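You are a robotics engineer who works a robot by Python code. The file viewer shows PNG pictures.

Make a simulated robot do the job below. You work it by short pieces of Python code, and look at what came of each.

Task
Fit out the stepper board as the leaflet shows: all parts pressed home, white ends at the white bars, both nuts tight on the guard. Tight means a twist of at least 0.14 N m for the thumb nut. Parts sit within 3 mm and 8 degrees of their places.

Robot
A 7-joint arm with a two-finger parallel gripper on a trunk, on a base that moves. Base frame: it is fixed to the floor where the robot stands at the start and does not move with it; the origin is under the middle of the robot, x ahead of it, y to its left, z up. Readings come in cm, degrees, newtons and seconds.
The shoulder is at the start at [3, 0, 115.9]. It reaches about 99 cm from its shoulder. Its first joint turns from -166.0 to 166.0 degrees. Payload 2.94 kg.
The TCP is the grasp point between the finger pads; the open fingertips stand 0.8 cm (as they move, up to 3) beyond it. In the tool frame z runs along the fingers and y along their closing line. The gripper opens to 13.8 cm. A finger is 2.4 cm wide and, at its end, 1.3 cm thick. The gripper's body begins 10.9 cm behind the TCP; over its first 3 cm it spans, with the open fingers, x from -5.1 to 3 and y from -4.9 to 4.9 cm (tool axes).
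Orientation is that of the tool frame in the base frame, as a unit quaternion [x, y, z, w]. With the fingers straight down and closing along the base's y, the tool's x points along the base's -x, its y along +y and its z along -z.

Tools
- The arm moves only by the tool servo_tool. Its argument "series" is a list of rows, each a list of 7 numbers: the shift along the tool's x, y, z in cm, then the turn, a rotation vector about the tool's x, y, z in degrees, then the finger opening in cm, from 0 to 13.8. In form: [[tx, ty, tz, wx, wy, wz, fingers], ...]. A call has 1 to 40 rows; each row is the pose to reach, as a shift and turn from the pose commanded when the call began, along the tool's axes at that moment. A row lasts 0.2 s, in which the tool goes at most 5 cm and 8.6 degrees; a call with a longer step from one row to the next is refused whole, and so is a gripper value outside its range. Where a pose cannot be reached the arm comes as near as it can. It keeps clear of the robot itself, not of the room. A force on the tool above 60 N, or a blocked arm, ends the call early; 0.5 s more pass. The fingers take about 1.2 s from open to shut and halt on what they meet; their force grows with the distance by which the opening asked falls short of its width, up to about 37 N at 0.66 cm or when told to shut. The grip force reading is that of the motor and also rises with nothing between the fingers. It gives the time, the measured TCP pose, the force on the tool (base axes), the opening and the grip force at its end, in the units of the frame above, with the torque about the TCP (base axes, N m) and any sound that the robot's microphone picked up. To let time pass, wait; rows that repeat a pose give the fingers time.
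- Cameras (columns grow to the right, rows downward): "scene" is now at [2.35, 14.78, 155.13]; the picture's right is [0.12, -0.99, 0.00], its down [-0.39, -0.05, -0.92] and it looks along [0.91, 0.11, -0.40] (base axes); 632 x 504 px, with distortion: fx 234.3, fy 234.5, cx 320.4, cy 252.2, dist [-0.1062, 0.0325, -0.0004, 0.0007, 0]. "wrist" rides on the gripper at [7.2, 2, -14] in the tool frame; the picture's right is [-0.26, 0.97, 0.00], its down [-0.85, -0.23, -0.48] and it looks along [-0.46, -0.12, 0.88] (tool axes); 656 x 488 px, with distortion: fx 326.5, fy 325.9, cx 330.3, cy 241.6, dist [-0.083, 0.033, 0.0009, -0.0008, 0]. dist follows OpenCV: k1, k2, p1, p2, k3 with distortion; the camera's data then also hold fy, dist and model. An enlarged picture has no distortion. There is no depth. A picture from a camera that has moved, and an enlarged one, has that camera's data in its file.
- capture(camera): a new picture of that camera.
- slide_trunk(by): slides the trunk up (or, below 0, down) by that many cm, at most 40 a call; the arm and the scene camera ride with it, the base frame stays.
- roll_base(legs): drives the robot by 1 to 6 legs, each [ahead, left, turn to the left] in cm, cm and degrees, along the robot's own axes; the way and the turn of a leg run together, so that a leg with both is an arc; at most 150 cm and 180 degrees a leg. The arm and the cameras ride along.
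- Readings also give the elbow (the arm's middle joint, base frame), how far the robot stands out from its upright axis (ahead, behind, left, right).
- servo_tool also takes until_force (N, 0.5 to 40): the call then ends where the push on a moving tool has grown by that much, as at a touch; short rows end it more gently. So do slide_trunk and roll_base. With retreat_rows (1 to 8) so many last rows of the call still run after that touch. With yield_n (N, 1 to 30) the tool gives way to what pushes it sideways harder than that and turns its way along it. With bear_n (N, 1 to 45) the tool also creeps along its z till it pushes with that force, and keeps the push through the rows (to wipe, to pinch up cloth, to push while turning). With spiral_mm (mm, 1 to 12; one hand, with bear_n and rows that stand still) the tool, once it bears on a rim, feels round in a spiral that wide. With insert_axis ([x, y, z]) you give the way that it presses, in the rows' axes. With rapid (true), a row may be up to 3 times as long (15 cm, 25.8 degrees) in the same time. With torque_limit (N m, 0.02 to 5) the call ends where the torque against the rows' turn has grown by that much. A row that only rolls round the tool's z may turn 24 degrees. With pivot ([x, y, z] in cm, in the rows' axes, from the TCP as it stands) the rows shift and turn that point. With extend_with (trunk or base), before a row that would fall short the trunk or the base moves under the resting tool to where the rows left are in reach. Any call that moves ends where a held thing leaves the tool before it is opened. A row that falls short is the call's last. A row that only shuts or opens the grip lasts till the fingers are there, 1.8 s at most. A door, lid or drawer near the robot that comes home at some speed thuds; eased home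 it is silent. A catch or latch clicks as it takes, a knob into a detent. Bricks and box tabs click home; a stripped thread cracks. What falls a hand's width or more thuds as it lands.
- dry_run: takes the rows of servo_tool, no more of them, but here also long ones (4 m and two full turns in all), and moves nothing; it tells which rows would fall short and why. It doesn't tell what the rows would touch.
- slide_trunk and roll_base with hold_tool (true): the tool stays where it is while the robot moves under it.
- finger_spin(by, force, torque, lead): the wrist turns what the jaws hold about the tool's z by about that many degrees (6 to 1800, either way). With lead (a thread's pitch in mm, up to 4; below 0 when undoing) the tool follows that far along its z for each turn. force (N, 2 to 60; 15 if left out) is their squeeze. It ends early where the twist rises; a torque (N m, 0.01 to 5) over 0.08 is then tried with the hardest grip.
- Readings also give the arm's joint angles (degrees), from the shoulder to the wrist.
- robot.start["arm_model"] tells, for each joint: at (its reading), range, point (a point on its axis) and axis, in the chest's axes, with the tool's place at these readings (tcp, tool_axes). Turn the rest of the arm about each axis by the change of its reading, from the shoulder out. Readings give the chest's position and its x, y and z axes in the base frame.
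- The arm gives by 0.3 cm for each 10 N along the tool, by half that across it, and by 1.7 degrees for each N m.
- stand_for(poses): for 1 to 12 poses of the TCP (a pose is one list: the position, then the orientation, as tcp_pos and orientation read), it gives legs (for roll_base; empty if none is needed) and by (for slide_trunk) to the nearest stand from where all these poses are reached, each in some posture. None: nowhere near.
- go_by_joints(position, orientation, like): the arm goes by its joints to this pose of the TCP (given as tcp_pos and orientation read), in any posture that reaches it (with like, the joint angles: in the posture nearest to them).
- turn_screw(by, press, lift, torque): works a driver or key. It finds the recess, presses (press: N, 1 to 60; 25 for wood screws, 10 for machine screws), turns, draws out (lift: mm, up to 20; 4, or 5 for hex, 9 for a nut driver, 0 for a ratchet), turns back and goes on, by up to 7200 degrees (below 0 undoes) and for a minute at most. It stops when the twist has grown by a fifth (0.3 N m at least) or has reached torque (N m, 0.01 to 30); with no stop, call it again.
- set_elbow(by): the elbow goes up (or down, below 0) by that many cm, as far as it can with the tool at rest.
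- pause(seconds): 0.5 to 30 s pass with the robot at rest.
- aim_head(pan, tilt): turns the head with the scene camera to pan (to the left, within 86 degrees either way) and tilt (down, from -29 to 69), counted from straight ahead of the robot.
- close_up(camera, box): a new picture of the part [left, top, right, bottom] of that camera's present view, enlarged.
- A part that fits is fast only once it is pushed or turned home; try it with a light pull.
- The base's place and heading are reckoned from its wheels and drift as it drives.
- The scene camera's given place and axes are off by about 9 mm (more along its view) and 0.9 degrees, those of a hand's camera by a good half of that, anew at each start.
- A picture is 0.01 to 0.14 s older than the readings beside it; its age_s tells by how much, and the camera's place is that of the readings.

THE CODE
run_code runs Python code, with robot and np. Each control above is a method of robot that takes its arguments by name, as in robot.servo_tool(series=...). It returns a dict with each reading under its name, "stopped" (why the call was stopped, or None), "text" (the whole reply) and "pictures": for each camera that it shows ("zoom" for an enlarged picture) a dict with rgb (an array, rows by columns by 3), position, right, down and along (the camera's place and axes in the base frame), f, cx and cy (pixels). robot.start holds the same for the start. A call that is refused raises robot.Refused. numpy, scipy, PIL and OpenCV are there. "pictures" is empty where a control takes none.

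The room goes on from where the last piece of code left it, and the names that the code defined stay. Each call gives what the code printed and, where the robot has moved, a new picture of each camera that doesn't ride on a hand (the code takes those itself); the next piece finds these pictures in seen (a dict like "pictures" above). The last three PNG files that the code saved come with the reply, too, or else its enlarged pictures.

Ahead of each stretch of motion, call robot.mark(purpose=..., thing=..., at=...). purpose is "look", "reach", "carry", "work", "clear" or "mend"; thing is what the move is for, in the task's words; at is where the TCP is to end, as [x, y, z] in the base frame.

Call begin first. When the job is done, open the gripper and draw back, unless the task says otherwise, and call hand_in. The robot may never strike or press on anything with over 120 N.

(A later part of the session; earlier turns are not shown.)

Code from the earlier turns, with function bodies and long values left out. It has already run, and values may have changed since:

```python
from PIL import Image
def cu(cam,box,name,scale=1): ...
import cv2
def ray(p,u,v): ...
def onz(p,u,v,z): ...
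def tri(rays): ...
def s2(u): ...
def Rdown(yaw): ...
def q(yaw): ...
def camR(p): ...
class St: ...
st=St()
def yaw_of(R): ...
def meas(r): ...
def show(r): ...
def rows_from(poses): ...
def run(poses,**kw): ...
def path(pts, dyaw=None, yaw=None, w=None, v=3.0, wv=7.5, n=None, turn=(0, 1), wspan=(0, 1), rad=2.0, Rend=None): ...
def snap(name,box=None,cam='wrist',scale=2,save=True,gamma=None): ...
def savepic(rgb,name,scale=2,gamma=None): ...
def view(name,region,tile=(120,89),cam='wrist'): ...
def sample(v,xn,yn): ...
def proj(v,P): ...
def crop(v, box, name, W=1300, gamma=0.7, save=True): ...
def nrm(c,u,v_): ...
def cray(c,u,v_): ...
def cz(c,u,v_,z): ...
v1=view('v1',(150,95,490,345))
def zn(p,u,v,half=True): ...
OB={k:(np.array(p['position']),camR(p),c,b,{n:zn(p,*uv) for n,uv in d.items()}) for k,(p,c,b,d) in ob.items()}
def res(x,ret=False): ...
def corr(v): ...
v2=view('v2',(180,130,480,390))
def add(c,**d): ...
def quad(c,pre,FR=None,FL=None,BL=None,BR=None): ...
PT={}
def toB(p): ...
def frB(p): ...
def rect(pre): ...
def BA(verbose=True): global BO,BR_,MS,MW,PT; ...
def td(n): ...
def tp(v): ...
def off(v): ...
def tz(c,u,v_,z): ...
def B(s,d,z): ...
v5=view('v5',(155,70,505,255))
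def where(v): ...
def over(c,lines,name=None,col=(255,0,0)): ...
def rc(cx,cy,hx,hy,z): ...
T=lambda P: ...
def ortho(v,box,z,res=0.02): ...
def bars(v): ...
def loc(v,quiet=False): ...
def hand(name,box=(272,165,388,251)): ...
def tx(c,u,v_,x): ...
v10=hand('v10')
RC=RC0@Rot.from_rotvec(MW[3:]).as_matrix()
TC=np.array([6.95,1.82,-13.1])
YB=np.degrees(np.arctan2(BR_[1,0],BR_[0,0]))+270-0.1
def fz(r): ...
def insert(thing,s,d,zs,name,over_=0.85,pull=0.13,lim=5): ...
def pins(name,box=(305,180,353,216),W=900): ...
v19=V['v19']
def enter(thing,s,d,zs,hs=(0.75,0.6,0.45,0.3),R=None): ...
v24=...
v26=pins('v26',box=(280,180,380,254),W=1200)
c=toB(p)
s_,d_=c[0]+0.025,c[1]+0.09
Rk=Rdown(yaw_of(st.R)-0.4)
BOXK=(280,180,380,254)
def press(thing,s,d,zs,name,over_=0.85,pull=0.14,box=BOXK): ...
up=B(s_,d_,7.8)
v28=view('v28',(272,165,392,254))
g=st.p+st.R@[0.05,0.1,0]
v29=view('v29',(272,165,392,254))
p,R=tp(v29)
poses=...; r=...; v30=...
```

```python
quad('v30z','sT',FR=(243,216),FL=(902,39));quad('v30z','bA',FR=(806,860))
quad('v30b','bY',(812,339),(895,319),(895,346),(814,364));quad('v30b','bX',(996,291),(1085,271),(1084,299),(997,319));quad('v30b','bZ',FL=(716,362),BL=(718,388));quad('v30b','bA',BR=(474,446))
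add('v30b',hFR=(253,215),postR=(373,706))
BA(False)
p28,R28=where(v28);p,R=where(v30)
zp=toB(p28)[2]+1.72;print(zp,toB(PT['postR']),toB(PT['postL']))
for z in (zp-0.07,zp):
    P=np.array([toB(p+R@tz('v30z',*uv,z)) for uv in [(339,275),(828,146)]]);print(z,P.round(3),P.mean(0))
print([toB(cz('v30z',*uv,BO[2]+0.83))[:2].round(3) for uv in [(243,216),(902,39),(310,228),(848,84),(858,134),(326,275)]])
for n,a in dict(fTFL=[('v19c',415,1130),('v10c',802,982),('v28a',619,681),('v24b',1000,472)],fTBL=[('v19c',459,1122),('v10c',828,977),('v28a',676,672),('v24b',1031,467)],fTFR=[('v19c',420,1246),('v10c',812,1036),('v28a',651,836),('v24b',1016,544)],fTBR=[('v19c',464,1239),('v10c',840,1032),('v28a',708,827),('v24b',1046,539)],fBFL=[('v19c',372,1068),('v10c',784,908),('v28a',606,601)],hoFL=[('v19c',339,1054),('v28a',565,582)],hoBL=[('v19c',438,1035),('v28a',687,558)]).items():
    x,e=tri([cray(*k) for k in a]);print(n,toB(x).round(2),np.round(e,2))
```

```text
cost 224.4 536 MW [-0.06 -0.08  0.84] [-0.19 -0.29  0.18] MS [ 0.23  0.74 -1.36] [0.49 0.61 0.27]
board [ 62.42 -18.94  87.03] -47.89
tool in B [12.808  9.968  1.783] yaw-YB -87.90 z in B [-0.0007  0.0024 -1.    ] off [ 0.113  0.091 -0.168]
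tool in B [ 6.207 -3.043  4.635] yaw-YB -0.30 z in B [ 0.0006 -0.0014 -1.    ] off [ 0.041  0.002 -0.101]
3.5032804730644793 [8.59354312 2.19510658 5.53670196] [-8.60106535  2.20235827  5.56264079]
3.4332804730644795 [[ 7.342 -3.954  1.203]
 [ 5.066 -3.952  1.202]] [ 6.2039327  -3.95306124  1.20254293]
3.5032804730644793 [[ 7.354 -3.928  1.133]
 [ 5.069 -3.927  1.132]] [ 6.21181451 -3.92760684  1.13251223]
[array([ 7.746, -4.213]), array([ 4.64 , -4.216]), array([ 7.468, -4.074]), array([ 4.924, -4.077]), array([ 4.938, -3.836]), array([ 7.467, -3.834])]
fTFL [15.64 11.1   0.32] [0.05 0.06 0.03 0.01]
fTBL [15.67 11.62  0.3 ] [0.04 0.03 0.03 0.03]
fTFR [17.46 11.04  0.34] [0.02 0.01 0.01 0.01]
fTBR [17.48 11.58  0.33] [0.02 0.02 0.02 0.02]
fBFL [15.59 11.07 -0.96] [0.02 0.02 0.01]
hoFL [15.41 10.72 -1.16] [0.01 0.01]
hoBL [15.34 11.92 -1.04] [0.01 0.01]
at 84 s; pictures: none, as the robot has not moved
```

```python
OF=off(v30);c=toB(p);s_,d_=c[0]-0.01,c[1]-0.045
if enter("teal module",s_,d_,3.68):
    ok=press("teal module",s_,d_,3.68,'v31')
else: pins('v31',box=BOXK,W=1200)
```

```text
t 84.7 p [ 64.31 -25.39  91.22] yaw 221.94 z [ 0.001 -0.004 -1.   ] err [-0.02  0.22  0.31] F [-0.6, 0.4, 3.6] T [0.01, 0.04, -0.02] w 3.13 ff 36.1 stop None
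   j [6.1, 31.0, -2.3, 113.7, 1.8, 35.4, -51.3] el [41.83, -21.52, 144.92] ch [17.22, -19.34, 115.79] ["joints allow a turn about the tool's z of: [270.0, -170.0]"]
t 86.1 p [ 64.3  -25.46  90.77] yaw 222.09 z [ 0.003 -0.001 -1.   ] err [-0.03  0.15  1.01] F [-1.6, -2.0, 21.3] T [-0.1, 0.06, -0.05] w 3.13 ff 36.1 stop None
   j [6.4, 31.7, -2.0, 113.7, 1.9, 34.5, -51.8] el [41.73, -21.85, 144.64] ch [17.02, -19.34, 115.87] ["joints allow a turn about the tool's z of: [270.0, -170.0]", 'heard: snap']
zero-force height 3.64
t 87.2 p [ 64.31 -25.46  90.77] yaw 222.09 z [ 0.002  0.001 -1.   ] err [-0.02  0.15  0.06] F [0.7, -0.4, -3.7] T [-0.01, -0.02, 0.01] w 3.13 ff 36.7 stop None
   j [6.5, 31.4, -1.9, 113.9, 1.8, 34.6, -51.8] el [41.74, -21.74, 145.09] ch [17.31, -19.35, 115.82] ['mean force: [0.39, -0.41, -1.19]', "joints allow a turn about the tool's z of: [270.0, -170.0]"]
v31p XY cost 0.2 [ 0.03 -0.04 -0.04] tool in B [ 6.17  -3.124  3.819] yaw-YB 0.02 z in B [ 0.0005  0.0022 -1.    ] off [ 0.086  0.005 -0.141]
at 87 s; pictures: scene, v31pz.png
```

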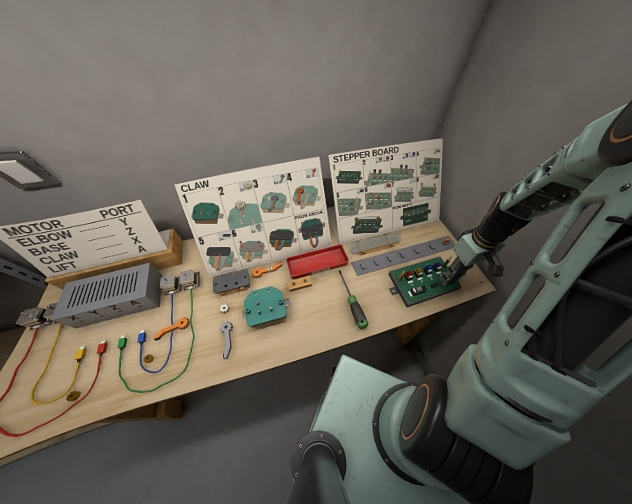

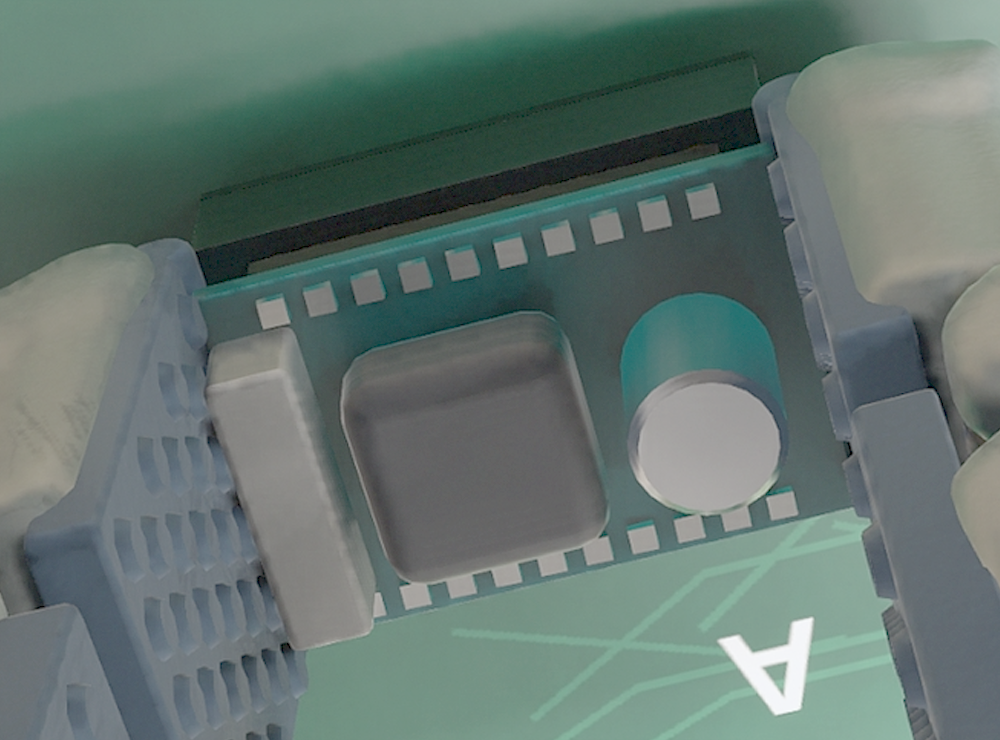

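```python
robot.mark(purpose="clear",thing="teal module",at=B(s_,d_,9).tolist())
r=run([(st.p,st.R,4.0)])
up=B(s_,d_,9.6)
OF=off(v28)
YB=np.degrees(np.arctan2(BR_[1,0],BR_[0,0]))+270
g=B(16.54,11.33,2.12)
robot.mark(purpose="reach",thing="orange fuse",at=g.tolist())
poses=path([up,B(16.54,11.33,8.8),g],v=2.6,rad=2.5,yaw=YB-90-0.3,w=2.0,turn=(0.15,0.8),wspan=(0.2,1))
print(robot.dry_run(series=rows_from(poses))['text'])
r=run(poses)
v32=hand('v32');corr(v32);p,R=where(v32)
crop(v32,(272,165,388,251),'v32a',W=800)
over('v32a',[T(rc(0,0,0.95,0.27,2.12-0.33))])
crop(v32,(100,60,480,340),'v32b',W=1000)
```

```text
t 87.8 p [ 64.32 -25.42  90.86] yaw 222.09 z [ 0.002  0.001 -1.   ] err [-0.01  0.19  0.15] F [-0.5, -0.1, -0.2] T [0.0, 0.0, 0.01] w 4.01 ff 0.0 stop None
   j [6.5, 31.3, -1.9, 113.9, 1.8, 34.8, -51.8] el [41.58, -21.79, 144.61] ch [17.29, -19.35, 115.83] ['mean force: [0.01, -0.21, -1.05]', "joints allow a turn about the tool's z of: [270.0, -170.0]"]
every row is in reach
t 91.9 p [ 81.9  -23.27  89.1 ] yaw 131.84 z [ 0.002 -0.001 -1.   ] err [-0.13  0.25  0.12] F [0.3, 0.1, 0.0] T [0.01, -0.03, 0.04] w 1.99 ff 0.0 stop None
   j [-7.1, 56.1, -19.1, 71.1, 19.1, 55.7, 33.3] el [51.87, -16.53, 133.42] ch [17.27, -19.34, 115.83] ["joints allow a turn about the tool's z of: [160.0, -240.0]"]
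tool in B [16.478 11.418  2.233] yaw-YB -90.33 z in B [ 0.0037 -0.0002 -1.    ] off [ 0.09  -0.014 -0.281]
at 92 s; pictures: scene, v32a.png, v32b.png
```

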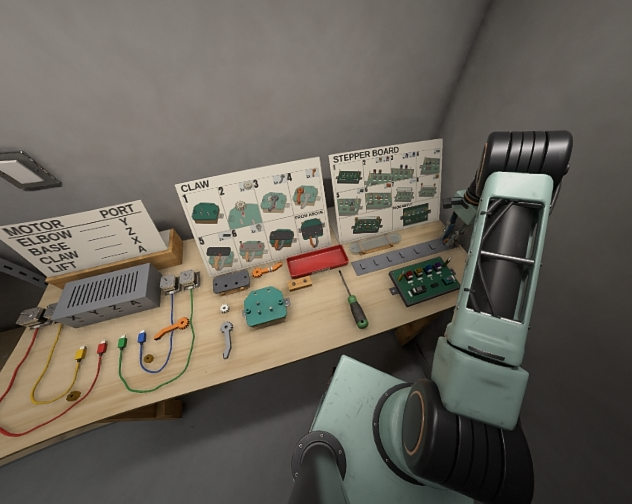

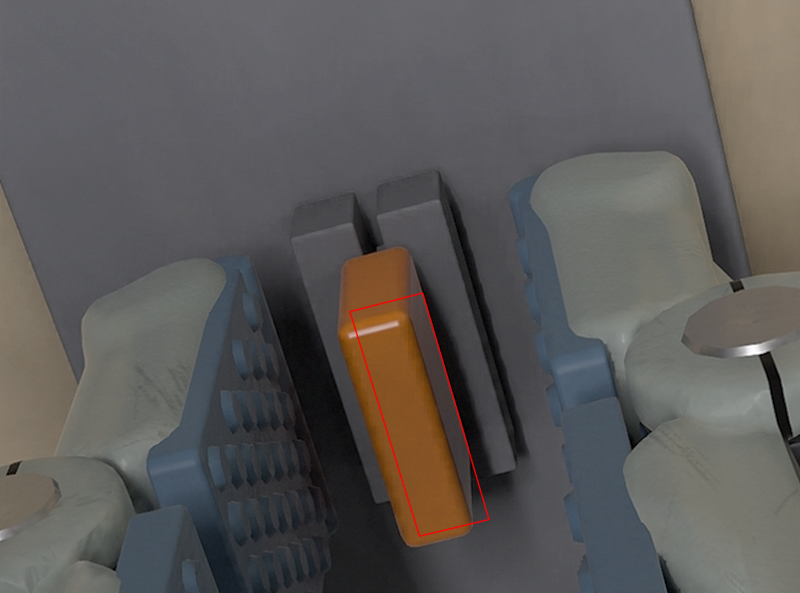

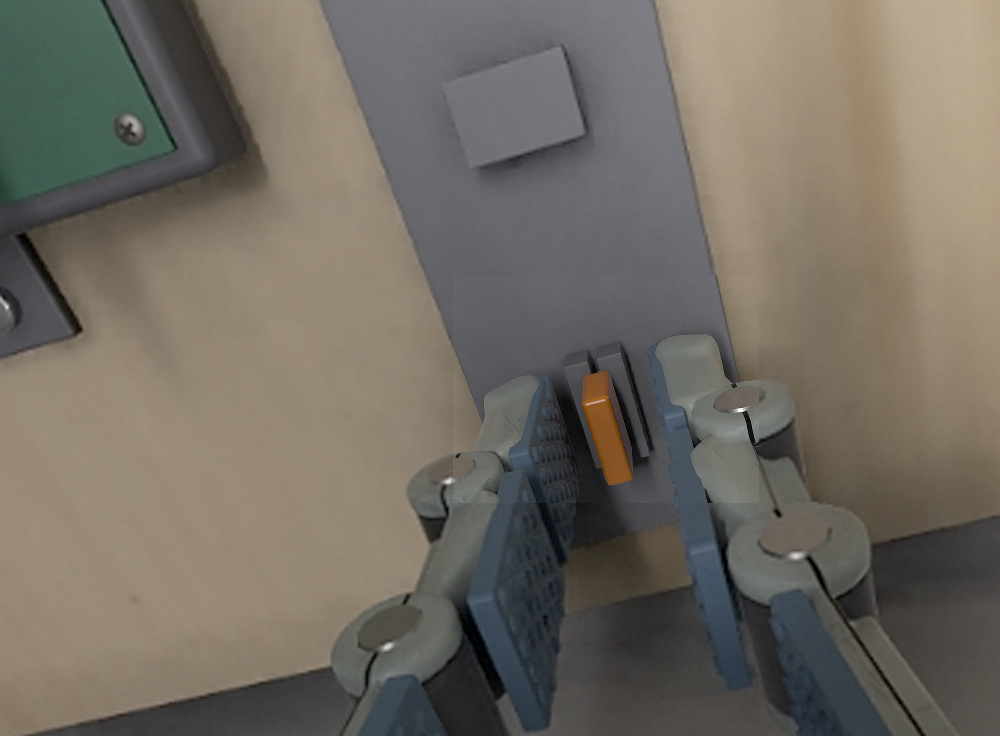

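```python
g=st.p+st.R@[-0.1,-0.13,0.05]
r=run([(g,st.R,1.5),(g,st.R,0.0)])
v33=hand('v33');corr(v33);p,R=where(v33)
crop(v33,(272,165,388,251),'v33a',W=800)
over('v33a',[T(rc(0,0,0.95,0.27,2.12-0.33))])
if abs(r['width']-0.5)<0.15 and r['finger_force']>25:
    OF=off(v19)*0.5+off(v26)*0.25+off(v30)*0.25
    robot.mark(purpose="carry",thing="orange fuse",at=B(1.095,-3.089,4.0).tolist())
    poses=path([st.p+[0,0,8.5],B(1.095,-3.089,10.5),B(1.095,-3.089,5.15)],yaw=YB-90,v=2.5,rad=2.5)
    r=run(poses)
    v34=pins('v34',box=(295,175,365,227),W=1000);view('v34',(280,100,520,300));crop(v34,(220,40,540,330),'v34b',W=1100)
```

```text
t 92.6 p [ 81.93 -23.63  89.  ] yaw 131.84 z [ 0.004  0.    -1.   ] err [-0.07  0.05  0.07] F [-0.4, -0.2, -0.1] T [0.0, -0.04, -0.03] w 0.56 ff 35.5 stop None
   j [-6.8, 56.1, -19.0, 71.1, 19.1, 55.7, 33.1] el [51.61, -16.62, 133.35] ch [17.28, -19.34, 115.83] ["joints allow a turn about the tool's z of: [160.0, -240.0]"]
tool in B [16.504 11.221  2.137] yaw-YB -90.22 z in B [ 0.0035  0.0019 -1.    ] off [ 0.188 -0.025 -0.235]
t 96.3 p [ 60.77 -21.71  92.17] yaw 131.84 z [-0.003  0.003 -1.   ] err [-0.18  0.09  0.15] F [0.2, 0.3, -0.8] T [-0.01, 0.0, 0.0] w 0.56 ff 35.9 stop None
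   j [-14.7, 27.2, -21.2, 121.1, 17.2, 34.6, 29.5] el [39.23, -15.63, 146.29] ch [17.27, -19.35, 115.78] ["joints allow a turn about the tool's z of: [180.0, -270.0]"]
v34 XYZAK cost 2.6 [0.06 0.06 0.05] tool in B [ 1.073 -3.126  5.252] yaw-YB -90.31 z in B [-0.0026  0.0007 -1.    ] off [ 0.128  0.026 -0.267]
at 96 s; pictures: scene, v33a.png, v34z.png, v34b.png
```

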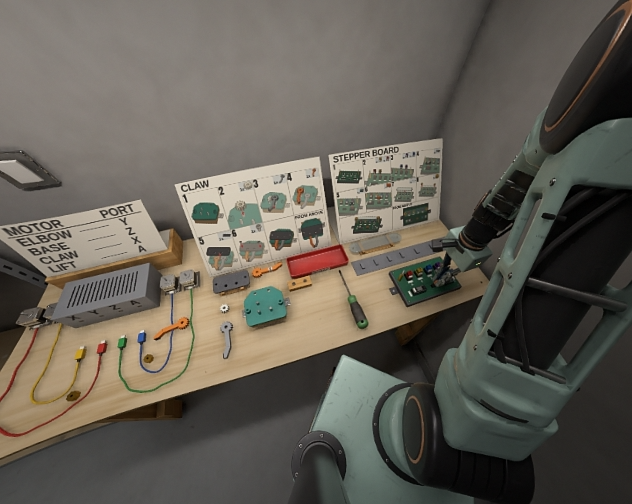

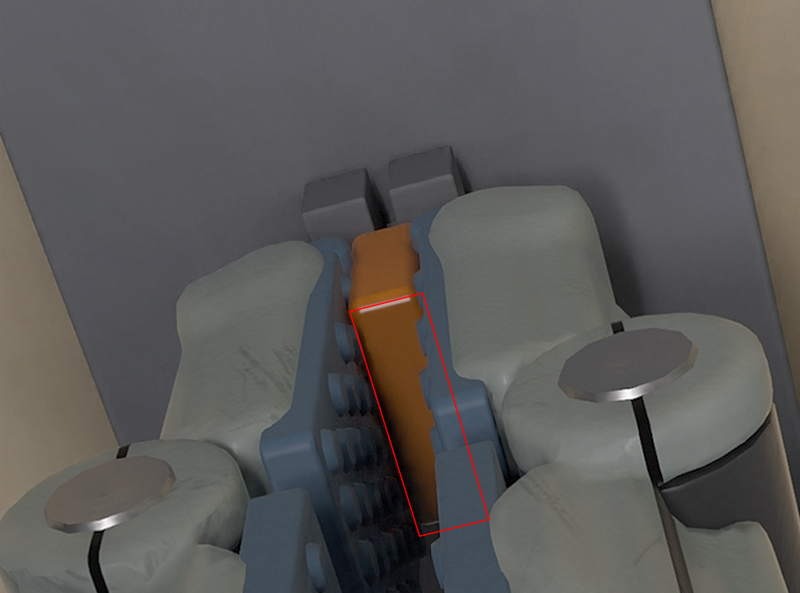

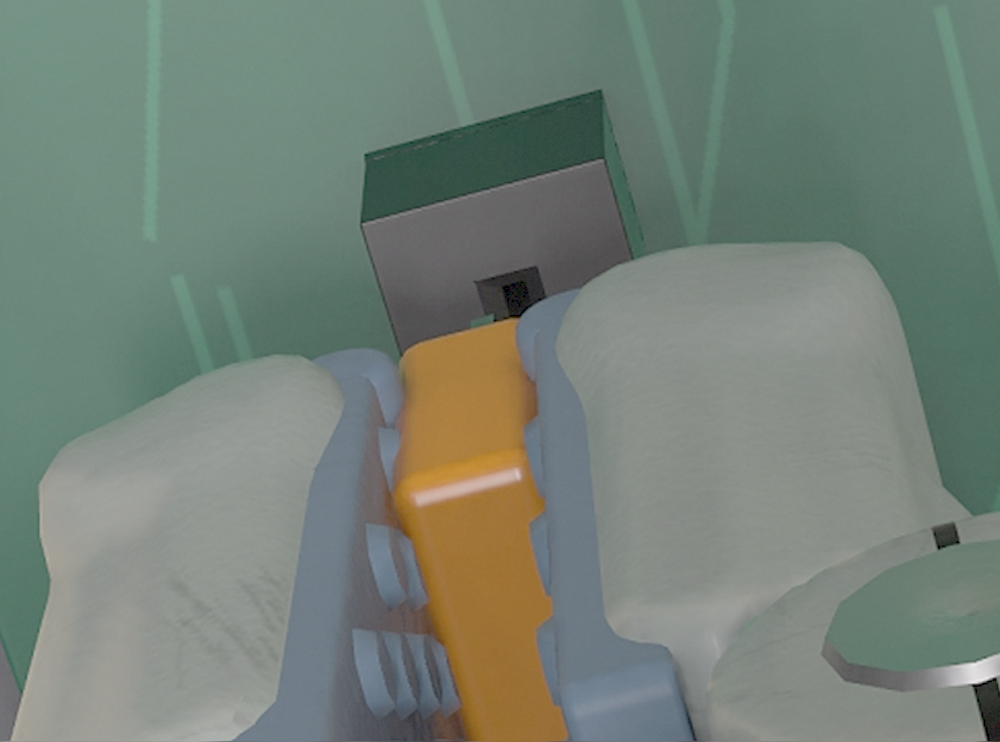

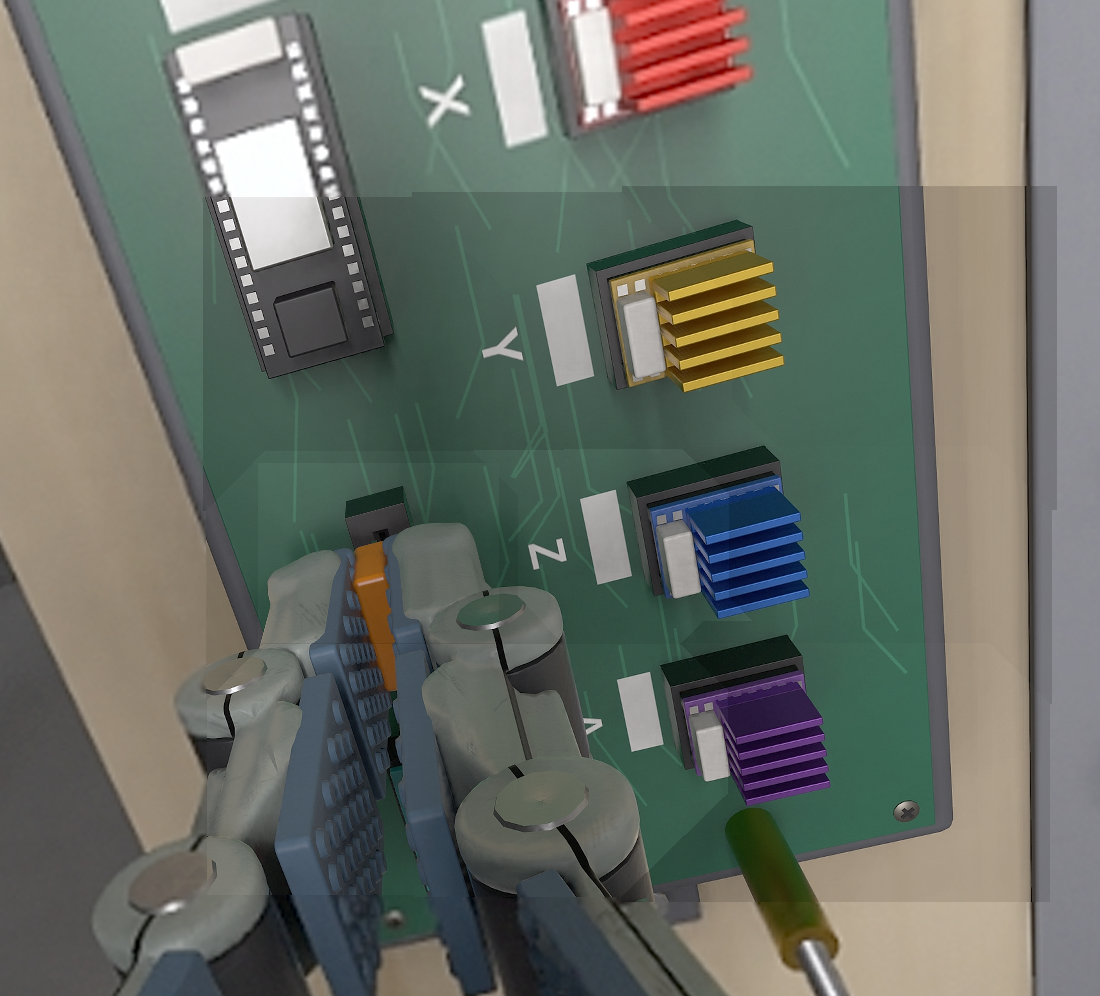

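```python
add('v32b',hBR=(128,130));add('v32b',padTFR=(472,168),padTBR=(585,134));add('v19c',padTFR=(279,792),padTBR=(467,749));add('v28a',padTFR=(418,199),padTBR=(664,142))
add('v32a',hoFL=(291,238));add('v28a',hoFL=(565,582));add('v19c',hoFL=(339,1054))
quad('v34z','sF',FL=(361,224),BL=(604,158));quad('v34b','bY',FL=(536,285),BL=(575,275),BR=(594,376),FR=(557,386));quad('v34b','bZ',FL=(580,498),BL=(616,490),BR=(632,576),FR=(599,585));quad('v34b','bA',FL=(617,680),BL=(649,672),BR=(663,745),FR=(632,751));add('v34b',hBR=(906,811))
BA(False)
where(v32);p,R=where(v34);rect('sF')
for z in (3.75,3.85):
    print(z,toB(p+R@tz('v34z',480,317,z)).round(3),tz('v34z',480,317,z))
print([toB(cz('v34z',*uv,BO[2]+0.83))[:2].round(3) for uv in [(361,224),(604,158),(475,281),(538,266)]],toB(cz('v34z',513,283,BO[2]+0.73)))
print([toB(cz('v12c',*uv,BO[2]+0.83))[:2].round(3) for uv in [(476,106),(500,100),(510,174),(487,181),(490,208),(514,202),(524,273),(501,279)]])
```

```text
cost 236.2 577 MW [-0.06 -0.09  0.84] [-0.19 -0.29  0.2 ] MS [ 0.22  0.73 -1.37] [0.49 0.62 0.29]
board [ 62.41 -18.95  87.02] -47.91
tool in B [16.422 11.467  2.204] yaw-YB -90.36 z in B [ 0.0036  0.0005 -1.    ] off [ 0.101 -0.073 -0.245]
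tool in B [ 1.043 -3.151  5.216] yaw-YB -90.34 z in B [-0.003   0.0012 -1.    ] off [ 0.177  0.029 -0.224]
sF {'FR': [2.24, -3.58], 'FL': [-0.04, -3.58], 'BL': [-0.05, -2.59], 'BR': [2.24, -2.59]} c [ 1.098 -3.086  0.826]
3.75 [ 0.222 -3.162  1.468] [ 0.80938025 -0.02003632  3.75      ]
3.85 [ 0.258 -3.173  1.368] [ 0.7729374  -0.03095642  3.85      ]
[array([-0.048, -3.577]), array([-0.05 , -2.585]), array([ 0.301, -3.21 ]), array([ 0.308, -2.953])] [ 0.38537365 -3.07727916  0.73      ]
[array([ 1.909, -2.976]), array([ 1.894, -3.217]), array([ 1.233, -3.211]), array([ 1.235, -2.974]), array([ 0.988, -2.964]), array([ 0.975, -3.211]), array([ 0.304, -3.21 ]), array([ 0.313, -2.968])]
at 96 s; pictures: none, as the robot has not moved
```

```python
OF=off(v34);c=toB(p);s_,d_=c[0]+0.11,c[1]+0.08
BOXF=(295,175,365,227)
if enter("orange fuse",s_,d_,4.05,hs=(0.9,0.72,0.55,0.42,0.3),R=Rdown(yaw_of(st.R)+0.3)):
    ok=press("orange fuse",s_,d_,4.05,'v35',box=BOXF)
else: pins('v35',box=BOXF,W=1000)
```

```text
t 97.5 p [ 60.87 -21.81  91.41] yaw 132.46 z [-0.003  0.003 -1.   ] err [-0.21  0.02  0.26] F [-1.7, -0.4, 4.0] T [-0.05, 0.03, -0.01] w 0.56 ff 35.3 stop None
   j [-14.0, 28.3, -20.6, 120.9, 17.7, 33.8, 28.5] el [39.85, -15.72, 146.02] ch [17.25, -19.3, 115.92] ["joints allow a turn about the tool's z of: [180.0, -270.0]"]
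t 98.9 p [ 60.96 -21.66  90.86] yaw 132.46 z [-0.001  0.003 -1.   ] err [-0.12  0.17  0.86] F [-3.0, -0.9, 21.7] T [0.0, 0.06, -0.03] w 0.56 ff 35.4 stop None
   j [-13.5, 29.2, -20.0, 120.9, 18.3, 32.9, 28.0] el [40.33, -15.49, 145.92] ch [17.15, -19.29, 115.79] ["joints allow a turn about the tool's z of: [180.0, -270.0]", 'heard: snap']
zero-force height 4.02
t 100.0 p [ 60.97 -21.65  90.88] yaw 132.46 z [-0.003  0.003 -1.   ] err [-0.11  0.18 -0.09] F [1.0, 0.2, -6.2] T [-0.04, -0.03, -0.02] w 0.56 ff 35.8 stop None
   j [-13.7, 28.9, -20.2, 121.1, 18.0, 33.0, 28.2] el [40.33, -15.61, 145.66] ch [17.21, -19.43, 115.77] ['mean force: [0.11, -1.13, -3.89]', "joints allow a turn about the tool's z of: [180.0, -270.0]"]
v35p XYZAK cost 3.1 [ 0.11 -0.15 -0.  ] tool in B [ 1.232 -3.046  3.99 ] yaw-YB -89.80 z in B [-0.0024 -0.0007 -1.    ] off [ 0.104  0.071 -0.049]
at 100 s; pictures: scene, v35pz.png
```

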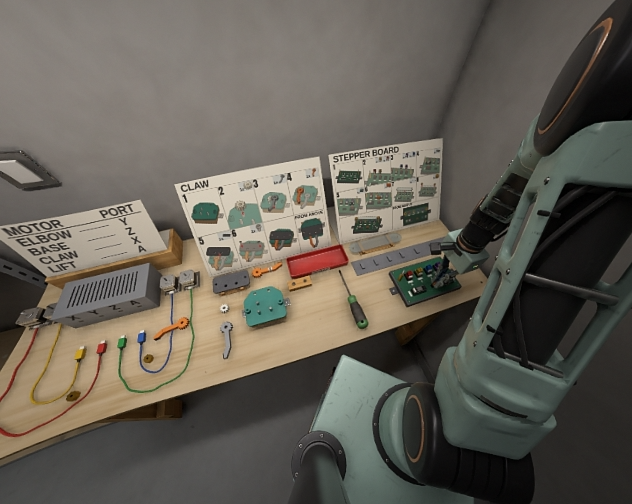

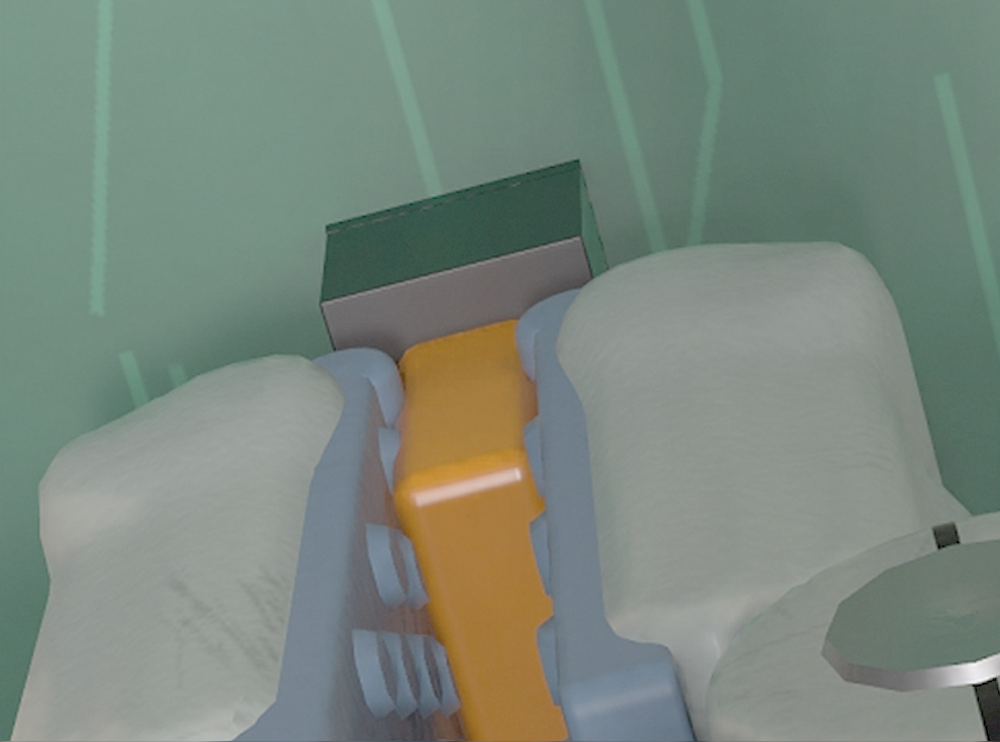

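```python
for n,a in dict(gRtop=[('v17c',264,127),('v10c',1147,176),('v1b',579,497),('v2c',757,617)],gRbot=[('v17c',292,135),('v10c',1138,160),('v2c',769,607)],gLtop=[('v2a',874,889),('v1b',1196,376)],gLbot=[('v2a',870,870),('v1b',1190,367)]).items():
    x,e=tri([cray(*k) for k in a]);print(n,toB(x).round(2),np.round(e,2))
def fray(v,u,v_):
    p=v['full'];K=np.array([[p['f'],0,p['cx']],[0,p['fy'],p['cy']],[0,0,1]])
    x,y=cv2.undistortPoints(np.array([[[u,v_]]],float),K,np.array(p['dist']))[0,0]
    d=v['R']@[x,y,1];return v['o'],d/np.linalg.norm(d)
print('leaflet bottom',toB(cz('v1b',1290,420,BO[2]-1.93)),toB(cz('v1b',560,557,BO[2]-1.93)))
for a,b in [((769,772),(683,816)),((459,806),(84,846)),((595,786),(254,817))]:
    x,e=tri([fray(v1,s2(a[0]),s2(a[1])),fray(v2,s2(b[0]),s2(b[1]))]);print('leaf',toB(x).round(2),np.round(e,2))
x,e=tri([fray(v1,s2(915),s2(774)),fray(v2,s2(683),s2(816))]);print('leaf',toB(x).round(2),np.round(e,2))
def oimg(v,box,z,res=0.02,gamma=0.8,grid=1):
    im,S,D=ortho(v,box,z,res);im=(255*(im/255.)**gamma).astype(np.uint8).copy()
    for s in np.arange(np.ceil(box[0]),box[1],grid):
        u=int(round((s-box[0])/res));cv2.line(im,(u,0),(u,10),(255,255,0),1);cv2.putText(im,'%g'%s,(u+2,20),0,0.4,(255,255,0),1)
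        for d in np.arange(np.ceil(box[2]),box[3],grid): cv2.circle(im,(u,int(round((box[3]-d)/res))),1,(255,0,0),-1)
    for d in np.arange(np.ceil(box[2]),box[3],grid):
        u=int(round((box[3]-d)/res));cv2.line(im,(0,u),(10,u),(255,255,0),1);cv2.putText(im,'%g'%d,(12,u+4),0,0.4,(255,255,0),1)
    return im
Image.fromarray(np.vstack([oimg(v,(-22,4,15.5,23.5),-0.15) for v in (v1,v2,v10)])).save('a.png')
```

```text
gRtop [-0.4  18.31 -0.09] [0.02 0.01 0.07 0.04]
gRbot [-0.42 18.33 -0.47] [0.03 0.04 0.04]
gLtop [-17.62  18.28  -0.06] [0.03 0.03]
gLbot [-17.6   18.3   -0.46] [0.02 0.02]
leaflet bottom [-20.76504844  22.35325258  -1.93      ] [ 1.31168678 22.32988319 -1.93      ]
leaf [ -3.48  66.77 -24.75] [2.02 2.02]
leaf [14.98 24.95  3.31] [0.06 0.06]
leaf [ 5.43 24.79  3.45] [0.02 0.02]
leaf [-13.98  25.92   5.63] [0.05 0.05]
at 100 s; pictures: a.png
```

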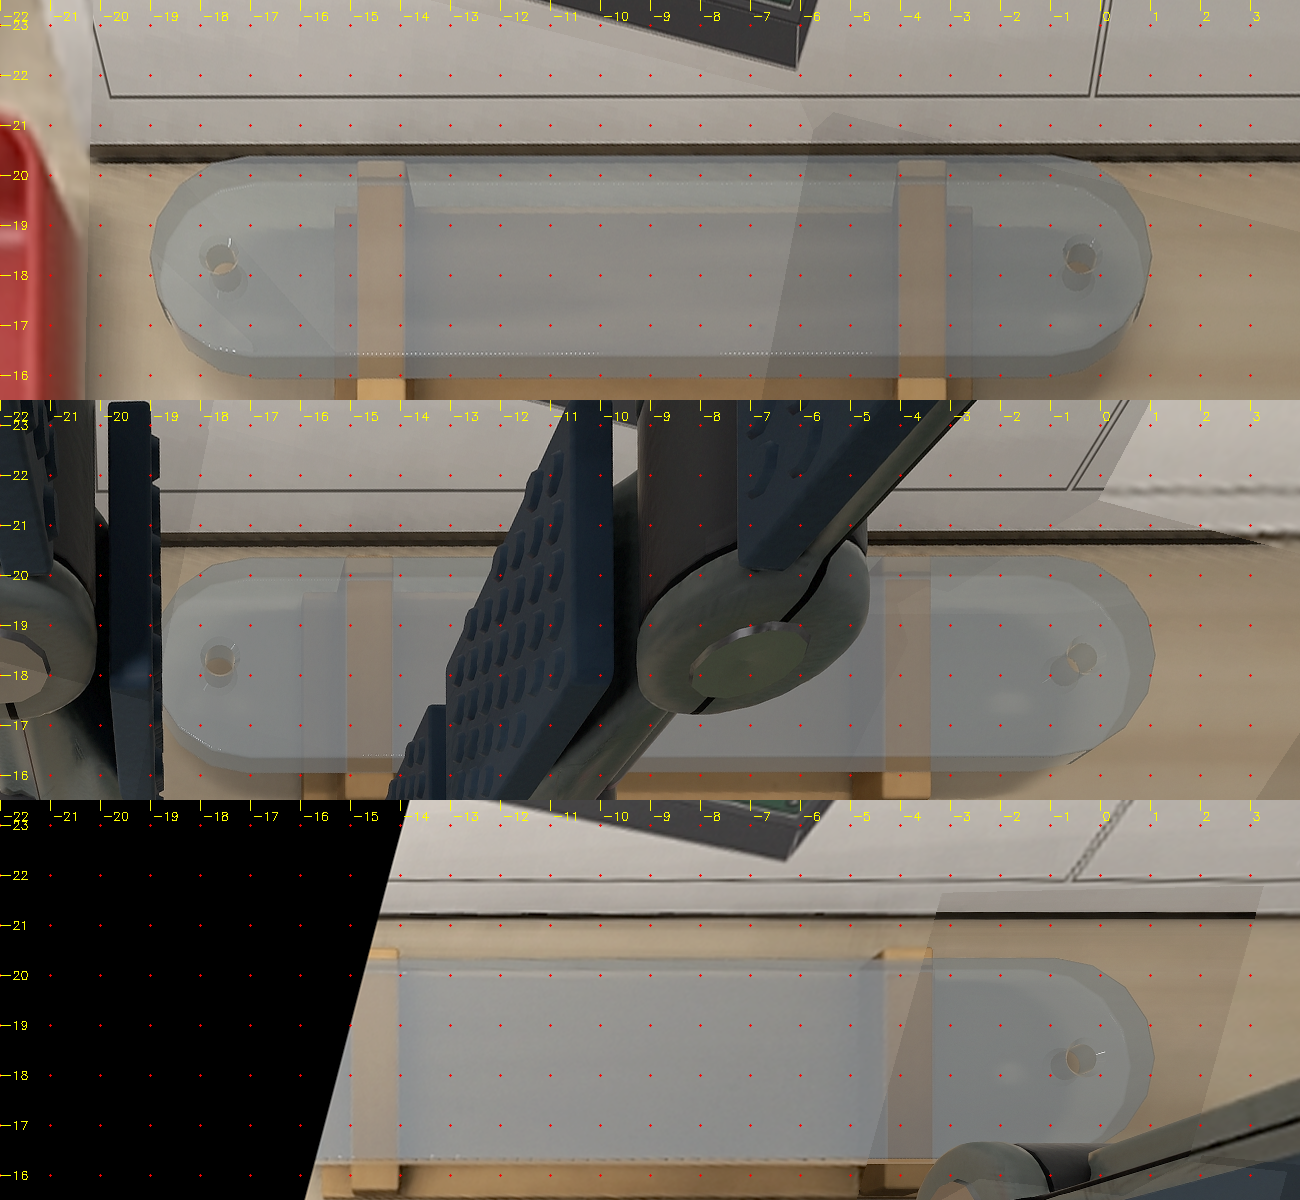

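```python
robot.mark(purpose="clear",thing="orange fuse",at=B(s_,d_,7).tolist())
r=run([(st.p,st.R,1.8)])
up=B(s_,d_,7.6)
OF=off(v10)
YB=np.degrees(np.arctan2(BR_[1,0],BR_[0,0]))+270
g=B(-9.01,18.30,1.9)
robot.mark(purpose="reach",thing="guard",at=g.tolist())
poses=path([up,B(-9.01,18.3,7.3),B(-9.01,18.3,3.4)],v=3,rad=1.5,yaw=YB-90,w=4.9,turn=(0.15,0.8),wspan=(0.2,1))
r=run(poses)
v36=view('v36',(270,10,380,92),tile=(110,82));view('v36',(290,300,400,382),tile=(110,82));corr(v36);p,R=where(v36)
crop(v36,(150,0,480,400),'v36a',W=800)
over('v36a',[T(rc(0,0,8.6,2,3.4+0.07))])
Image.fromarray(oimg(v36,(-22,4,13.5,23.5),-0.07)).save('a.png')
```

```text
t 101.0 p [ 60.98 -21.65  90.9 ] yaw 132.46 z [-0.003  0.003 -1.   ] err [-0.1   0.18 -0.07] F [-0.1, 0.3, 0.0] T [-0.01, -0.03, 0.01] w 1.79 ff 0.0 stop None
   j [-13.6, 29.0, -20.1, 121.0, 18.1, 33.0, 28.2] el [40.25, -15.86, 145.8] ch [17.16, -19.43, 115.79] ['mean force: [-0.33, -0.03, -0.56]', "joints allow a turn about the tool's z of: [180.0, -270.0]"]
t 103.8 p [70.12  0.19 90.43] yaw 132.20 z [-0.003  0.003 -1.   ] err [0.03 0.13 0.2 ] F [-0.2, 0.7, 0.0] T [-0.01, 0.02, -0.02] w 4.89 ff 0.1 stop None
   j [-33.7, 43.3, -17.3, 93.8, 16.9, 45.5, 56.7] el [43.52, -5.31, 139.61] ch [17.16, -19.42, 115.79] ["joints allow a turn about the tool's z of: [140.0, -280.0]"]
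tool in B [-9.167 18.641  3.434] yaw-YB -89.91 z in B [-0.0015  0.0011 -1.    ] off [-0.012 -0.287 -0.226]
at 104 s; pictures: scene, v36a.png, a.png
```

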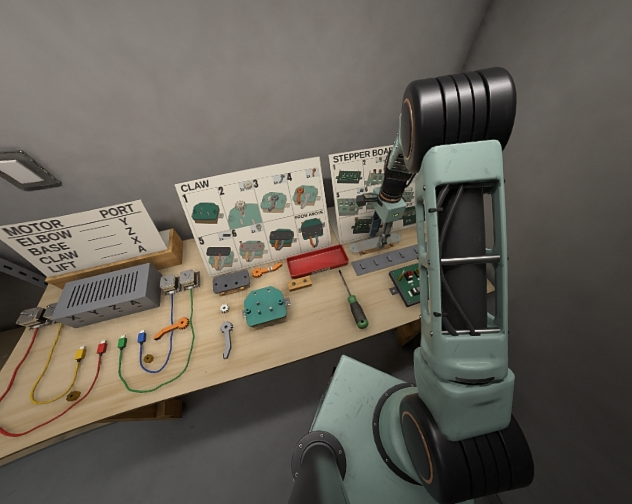

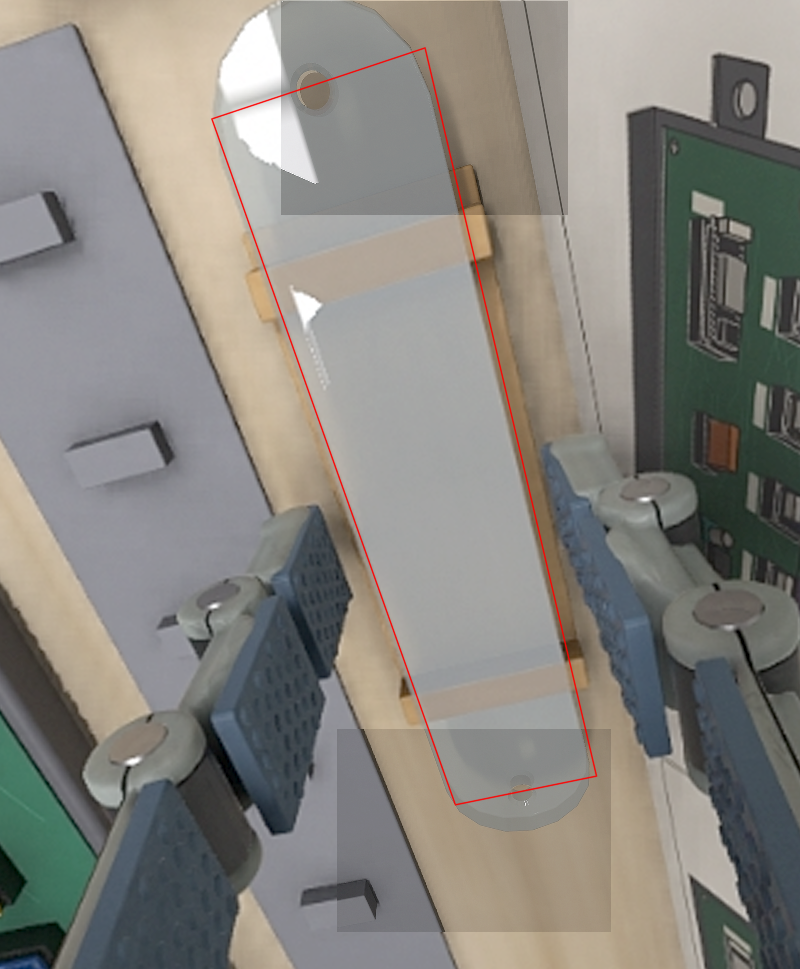

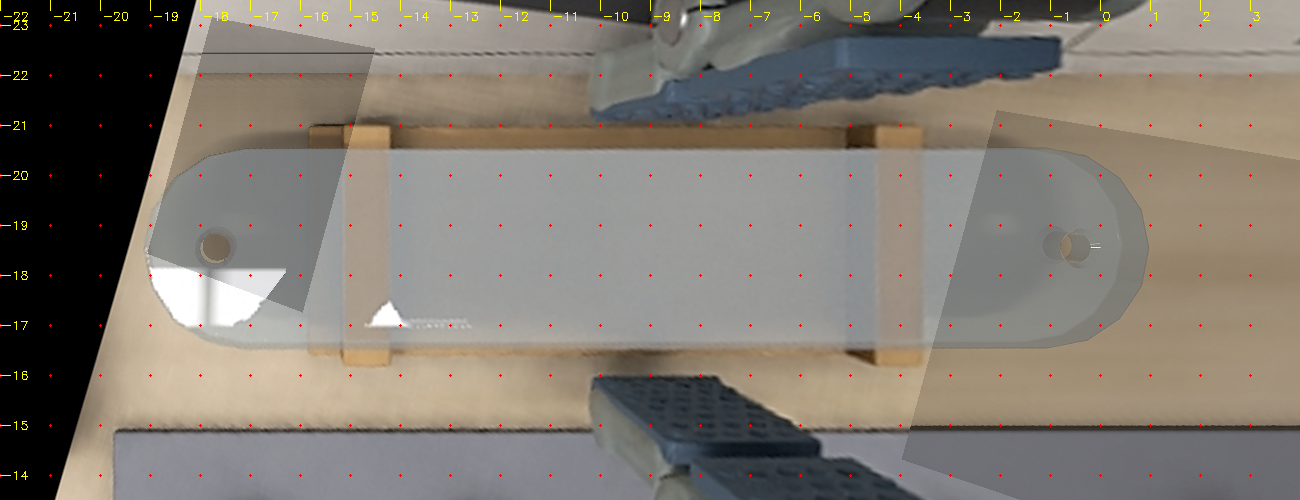

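```python
g=st.p+BR_@[0.085,-0.10,-1.5]
r=run(path([g],v=0.8)+[(g,st.R,0.0)])
def holes(name,W=600):
    v=view(name,(275,5,365,72),tile=(90,67));view(name,(305,310,395,377),tile=(90,67));loc(v)
    a=crop(v,(250,0,320,70),name+'L',W=W,gamma=1,save=False);b=crop(v,(340,315,400,375),name+'R',W=W,gamma=1,save=False)
    def en(im):
        g=im.astype(float);lo,hi=np.percentile(g,[1,97]);return np.clip((g-lo)/(hi-lo)*255,0,255).astype(np.uint8)
    Image.fromarray(np.hstack([en(a['rgb']),en(b['rgb'])])).save(name+'.png');return v
if abs(r['width']-4.0)<0.15 and r['finger_force']>25:
    OF=off(v19)*0.5+off(v34)*0.5
    robot.mark(purpose="carry",thing="guard",at=B(0,2.2,6.0).tolist())
    r=run(path([st.p+[0,0,7.3],B(0,2.2,9.3),B(0,2.2,8.35)],v=2.5,rad=2.0))
    def tpx(P):
        c=RC.T@(np.array(P)-TC);p=v36['full'];return p['cx']+p['f']*c[0]/c[2],p['cy']+p['f']*c[1]/c[2]
    def holes(name,W=600,h=32):
        out=[]
        for k,x in (('L',8.6),('R',-8.6)):
            u,w=tpx([x,0,2.2]);w2=241.6+(w-241.6)*0.97
            v=view(name,(int(u-45),int(w2-33),int(u+45),int(w2+34)),tile=(90,67))
            c=crop(v,(u-h,w-h,u+h,w+h+0.01),name+k,W=W,gamma=1,save=False)
            g=c['rgb'].astype(float);lo,hi=np.percentile(g,[1,97]);out.append(np.clip((g-lo)/(hi-lo)*255,0,255).astype(np.uint8)[:W-1])
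        Image.fromarray(np.hstack(out)).save(name+'.png');loc(v);return v
    v37=holes('v37');savepic(v37['full']['rgb'],'a',2)
```

```text
t 105.7 p [69.9   0.09 88.89] yaw 132.35 z [-0.     0.004 -1.   ] err [-0.17  0.16  0.16] F [-0.4, 0.6, -0.7] T [-0.02, -0.01, -0.01] w 3.99 ff 36.9 stop None
   j [-33.2, 44.6, -16.8, 94.3, 17.4, 43.6, 56.1] el [43.72, -4.73, 138.92] ch [17.16, -19.42, 115.79] ["joints allow a turn about the tool's z of: [140.0, -280.0]"]
t 108.8 p [ 63.96 -17.26  95.33] yaw 132.35 z [-0.     0.004 -1.   ] err [-0.22  0.19  0.17] F [-1.0, 0.5, -0.7] T [-0.02, 0.0, -0.02] w 3.99 ff 37.0 stop None
   j [-19.8, 26.7, -20.8, 114.1, 14.1, 41.6, 38.2] el [38.66, -14.11, 146.68] ch [17.16, -19.42, 115.79] ["joints allow a turn about the tool's z of: [170.0, -270.0]"]
loc: too few bars {'K': (np.float64(-7.626298025134683), np.float64(-3.0789587073608655), np.float64(1.0145719489981786))}
tool in B [-0.078  2.238  8.391] yaw-YB -89.88 z in B [-0.002   0.0003 -1.    ] off [ 0.155 -0.057 -0.259]
at 109 s; pictures: scene, v37.png, a.png
```

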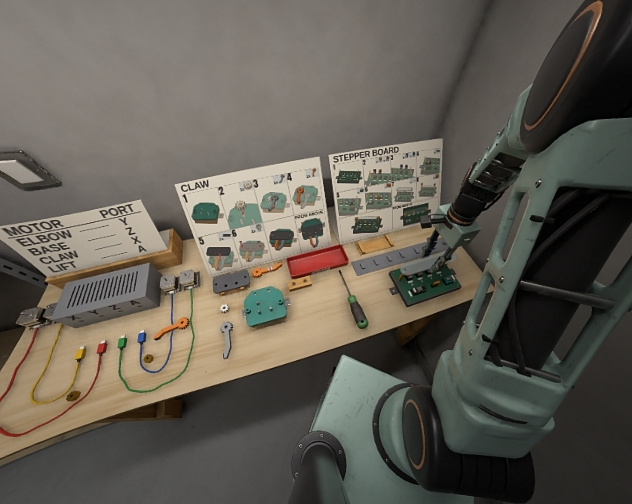

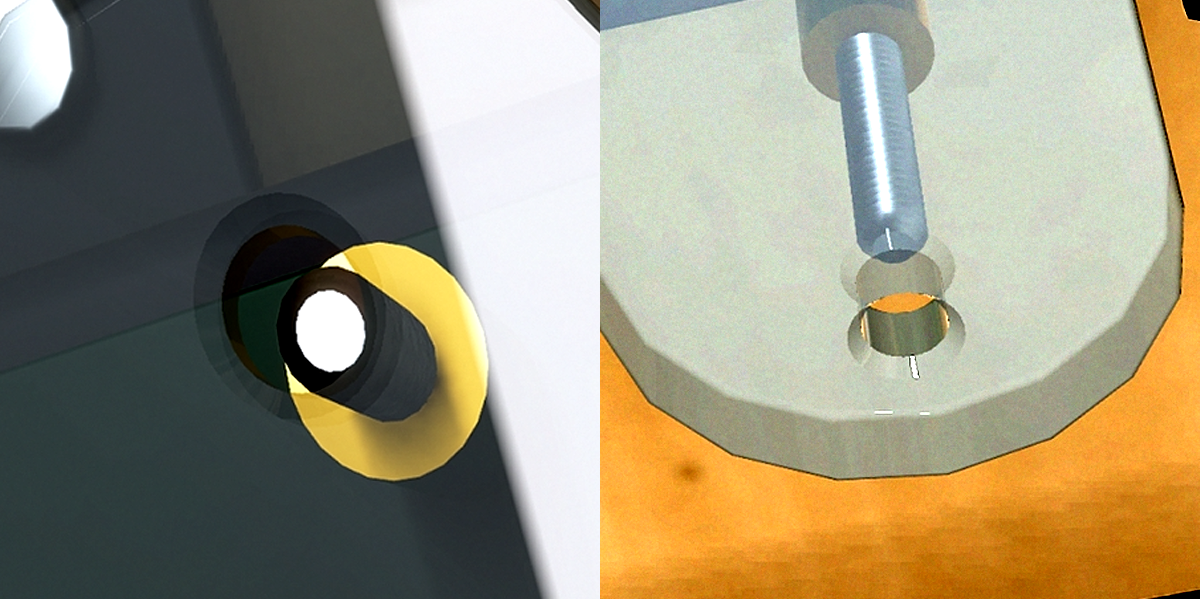

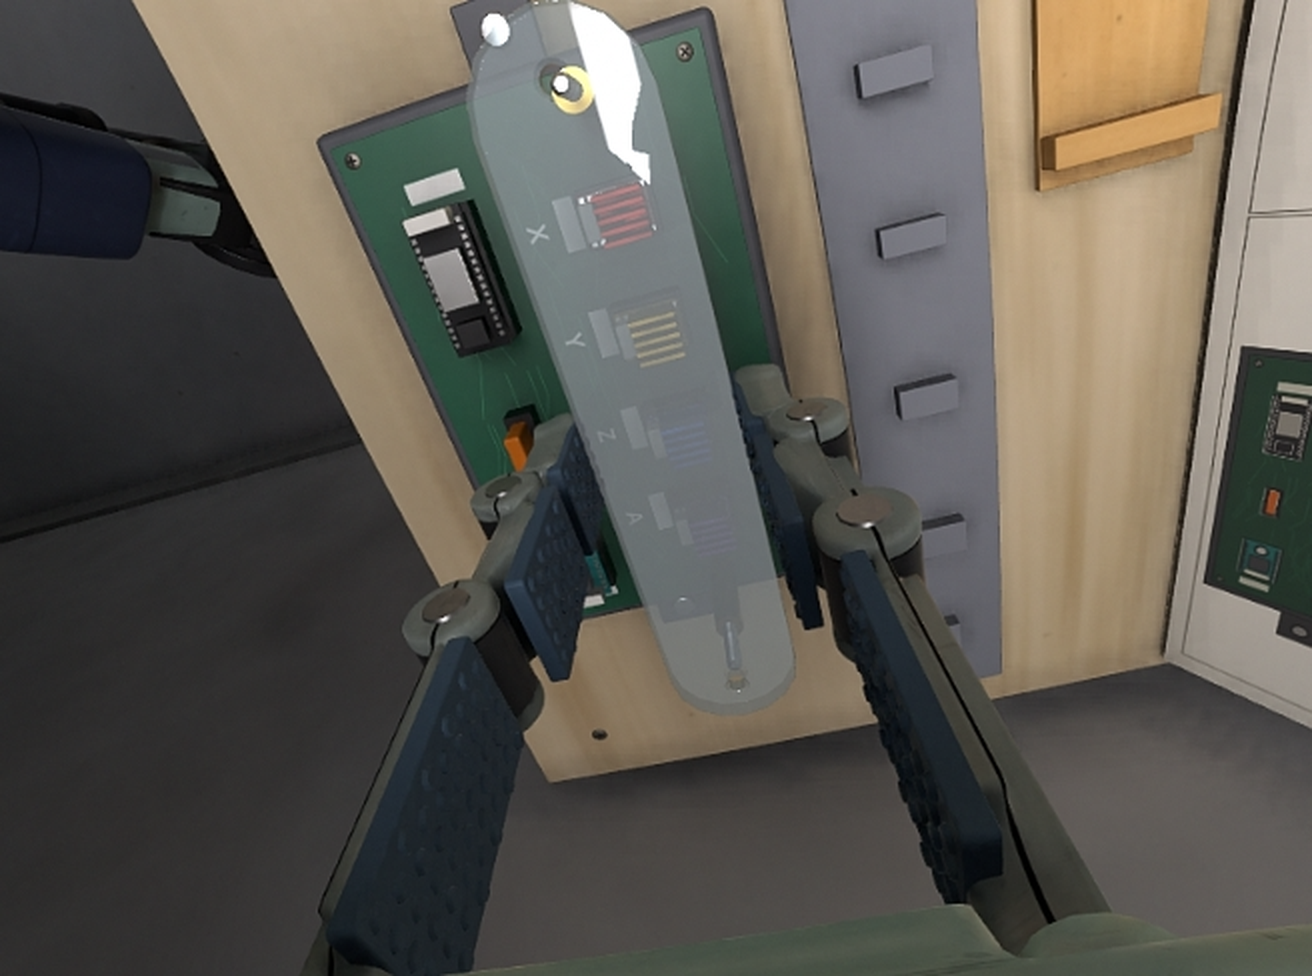

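```python
def addf(v,sc=2,**d):
    k=v['name']
    if k not in OB: OB[k]=(v['o0'],v['R0'],'w',0,{})
    for n,uv in d.items():
        o,dd=fray(v,(uv[0]+0.5)/sc-0.5,(uv[1]+0.5)/sc-0.5);c=dd@v['R'];OB[k][4][n]=c[:2]/c[2]
add('v37L',postL=(330,331));add('v37R',postR=(293,246));addf(v37,hFL=(352,161),hBL=(684,51),hole=(599,734))
BA(False);p,R=where(v37)
print(toB(PT['postL']),toB(PT['postR']))
a=td(nrm('v37L',292,309));b=td(nrm('v37R',305,324));D=17.2/np.linalg.norm(a-b)
hL,hR=TC+D*a,TC+D*b;print(hL,hR)
hL,hR=toB(p+R@hL),toB(p+R@hR);print(hL,hR)
pL,pR=toB(cz('v37L',330,331,BO[2]+5.56)),toB(cz('v37R',293,246,BO[2]+5.56));print(pL,pR)
```

```text
cost 245.3 587 MW [-0.06 -0.1   0.86] [-0.19 -0.29  0.21] MS [ 0.23  0.71 -1.36] [0.47 0.62 0.3 ]
board [ 62.42 -18.95  87.01] -47.92
tool in B [-0.07   2.202  8.354] yaw-YB -89.90 z in B [-0.0006  0.0006 -1.    ] off [ 0.174 -0.029 -0.207]
[-8.59719043  2.20212405  5.56455197] [8.60614687 2.20063036 5.54002047]
[ 8.55942537 -0.02145412  2.01838743] [-8.6405506   0.00729508  2.01838743]
[-8.63058068  2.16635269  6.34056162] [8.56931593 2.22517608 6.33074343]
[-8.59257035  2.20500505  5.56      ] [8.61124218 2.21027687 5.56      ]
at 109 s; pictures: none, as the robot has not moved
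```

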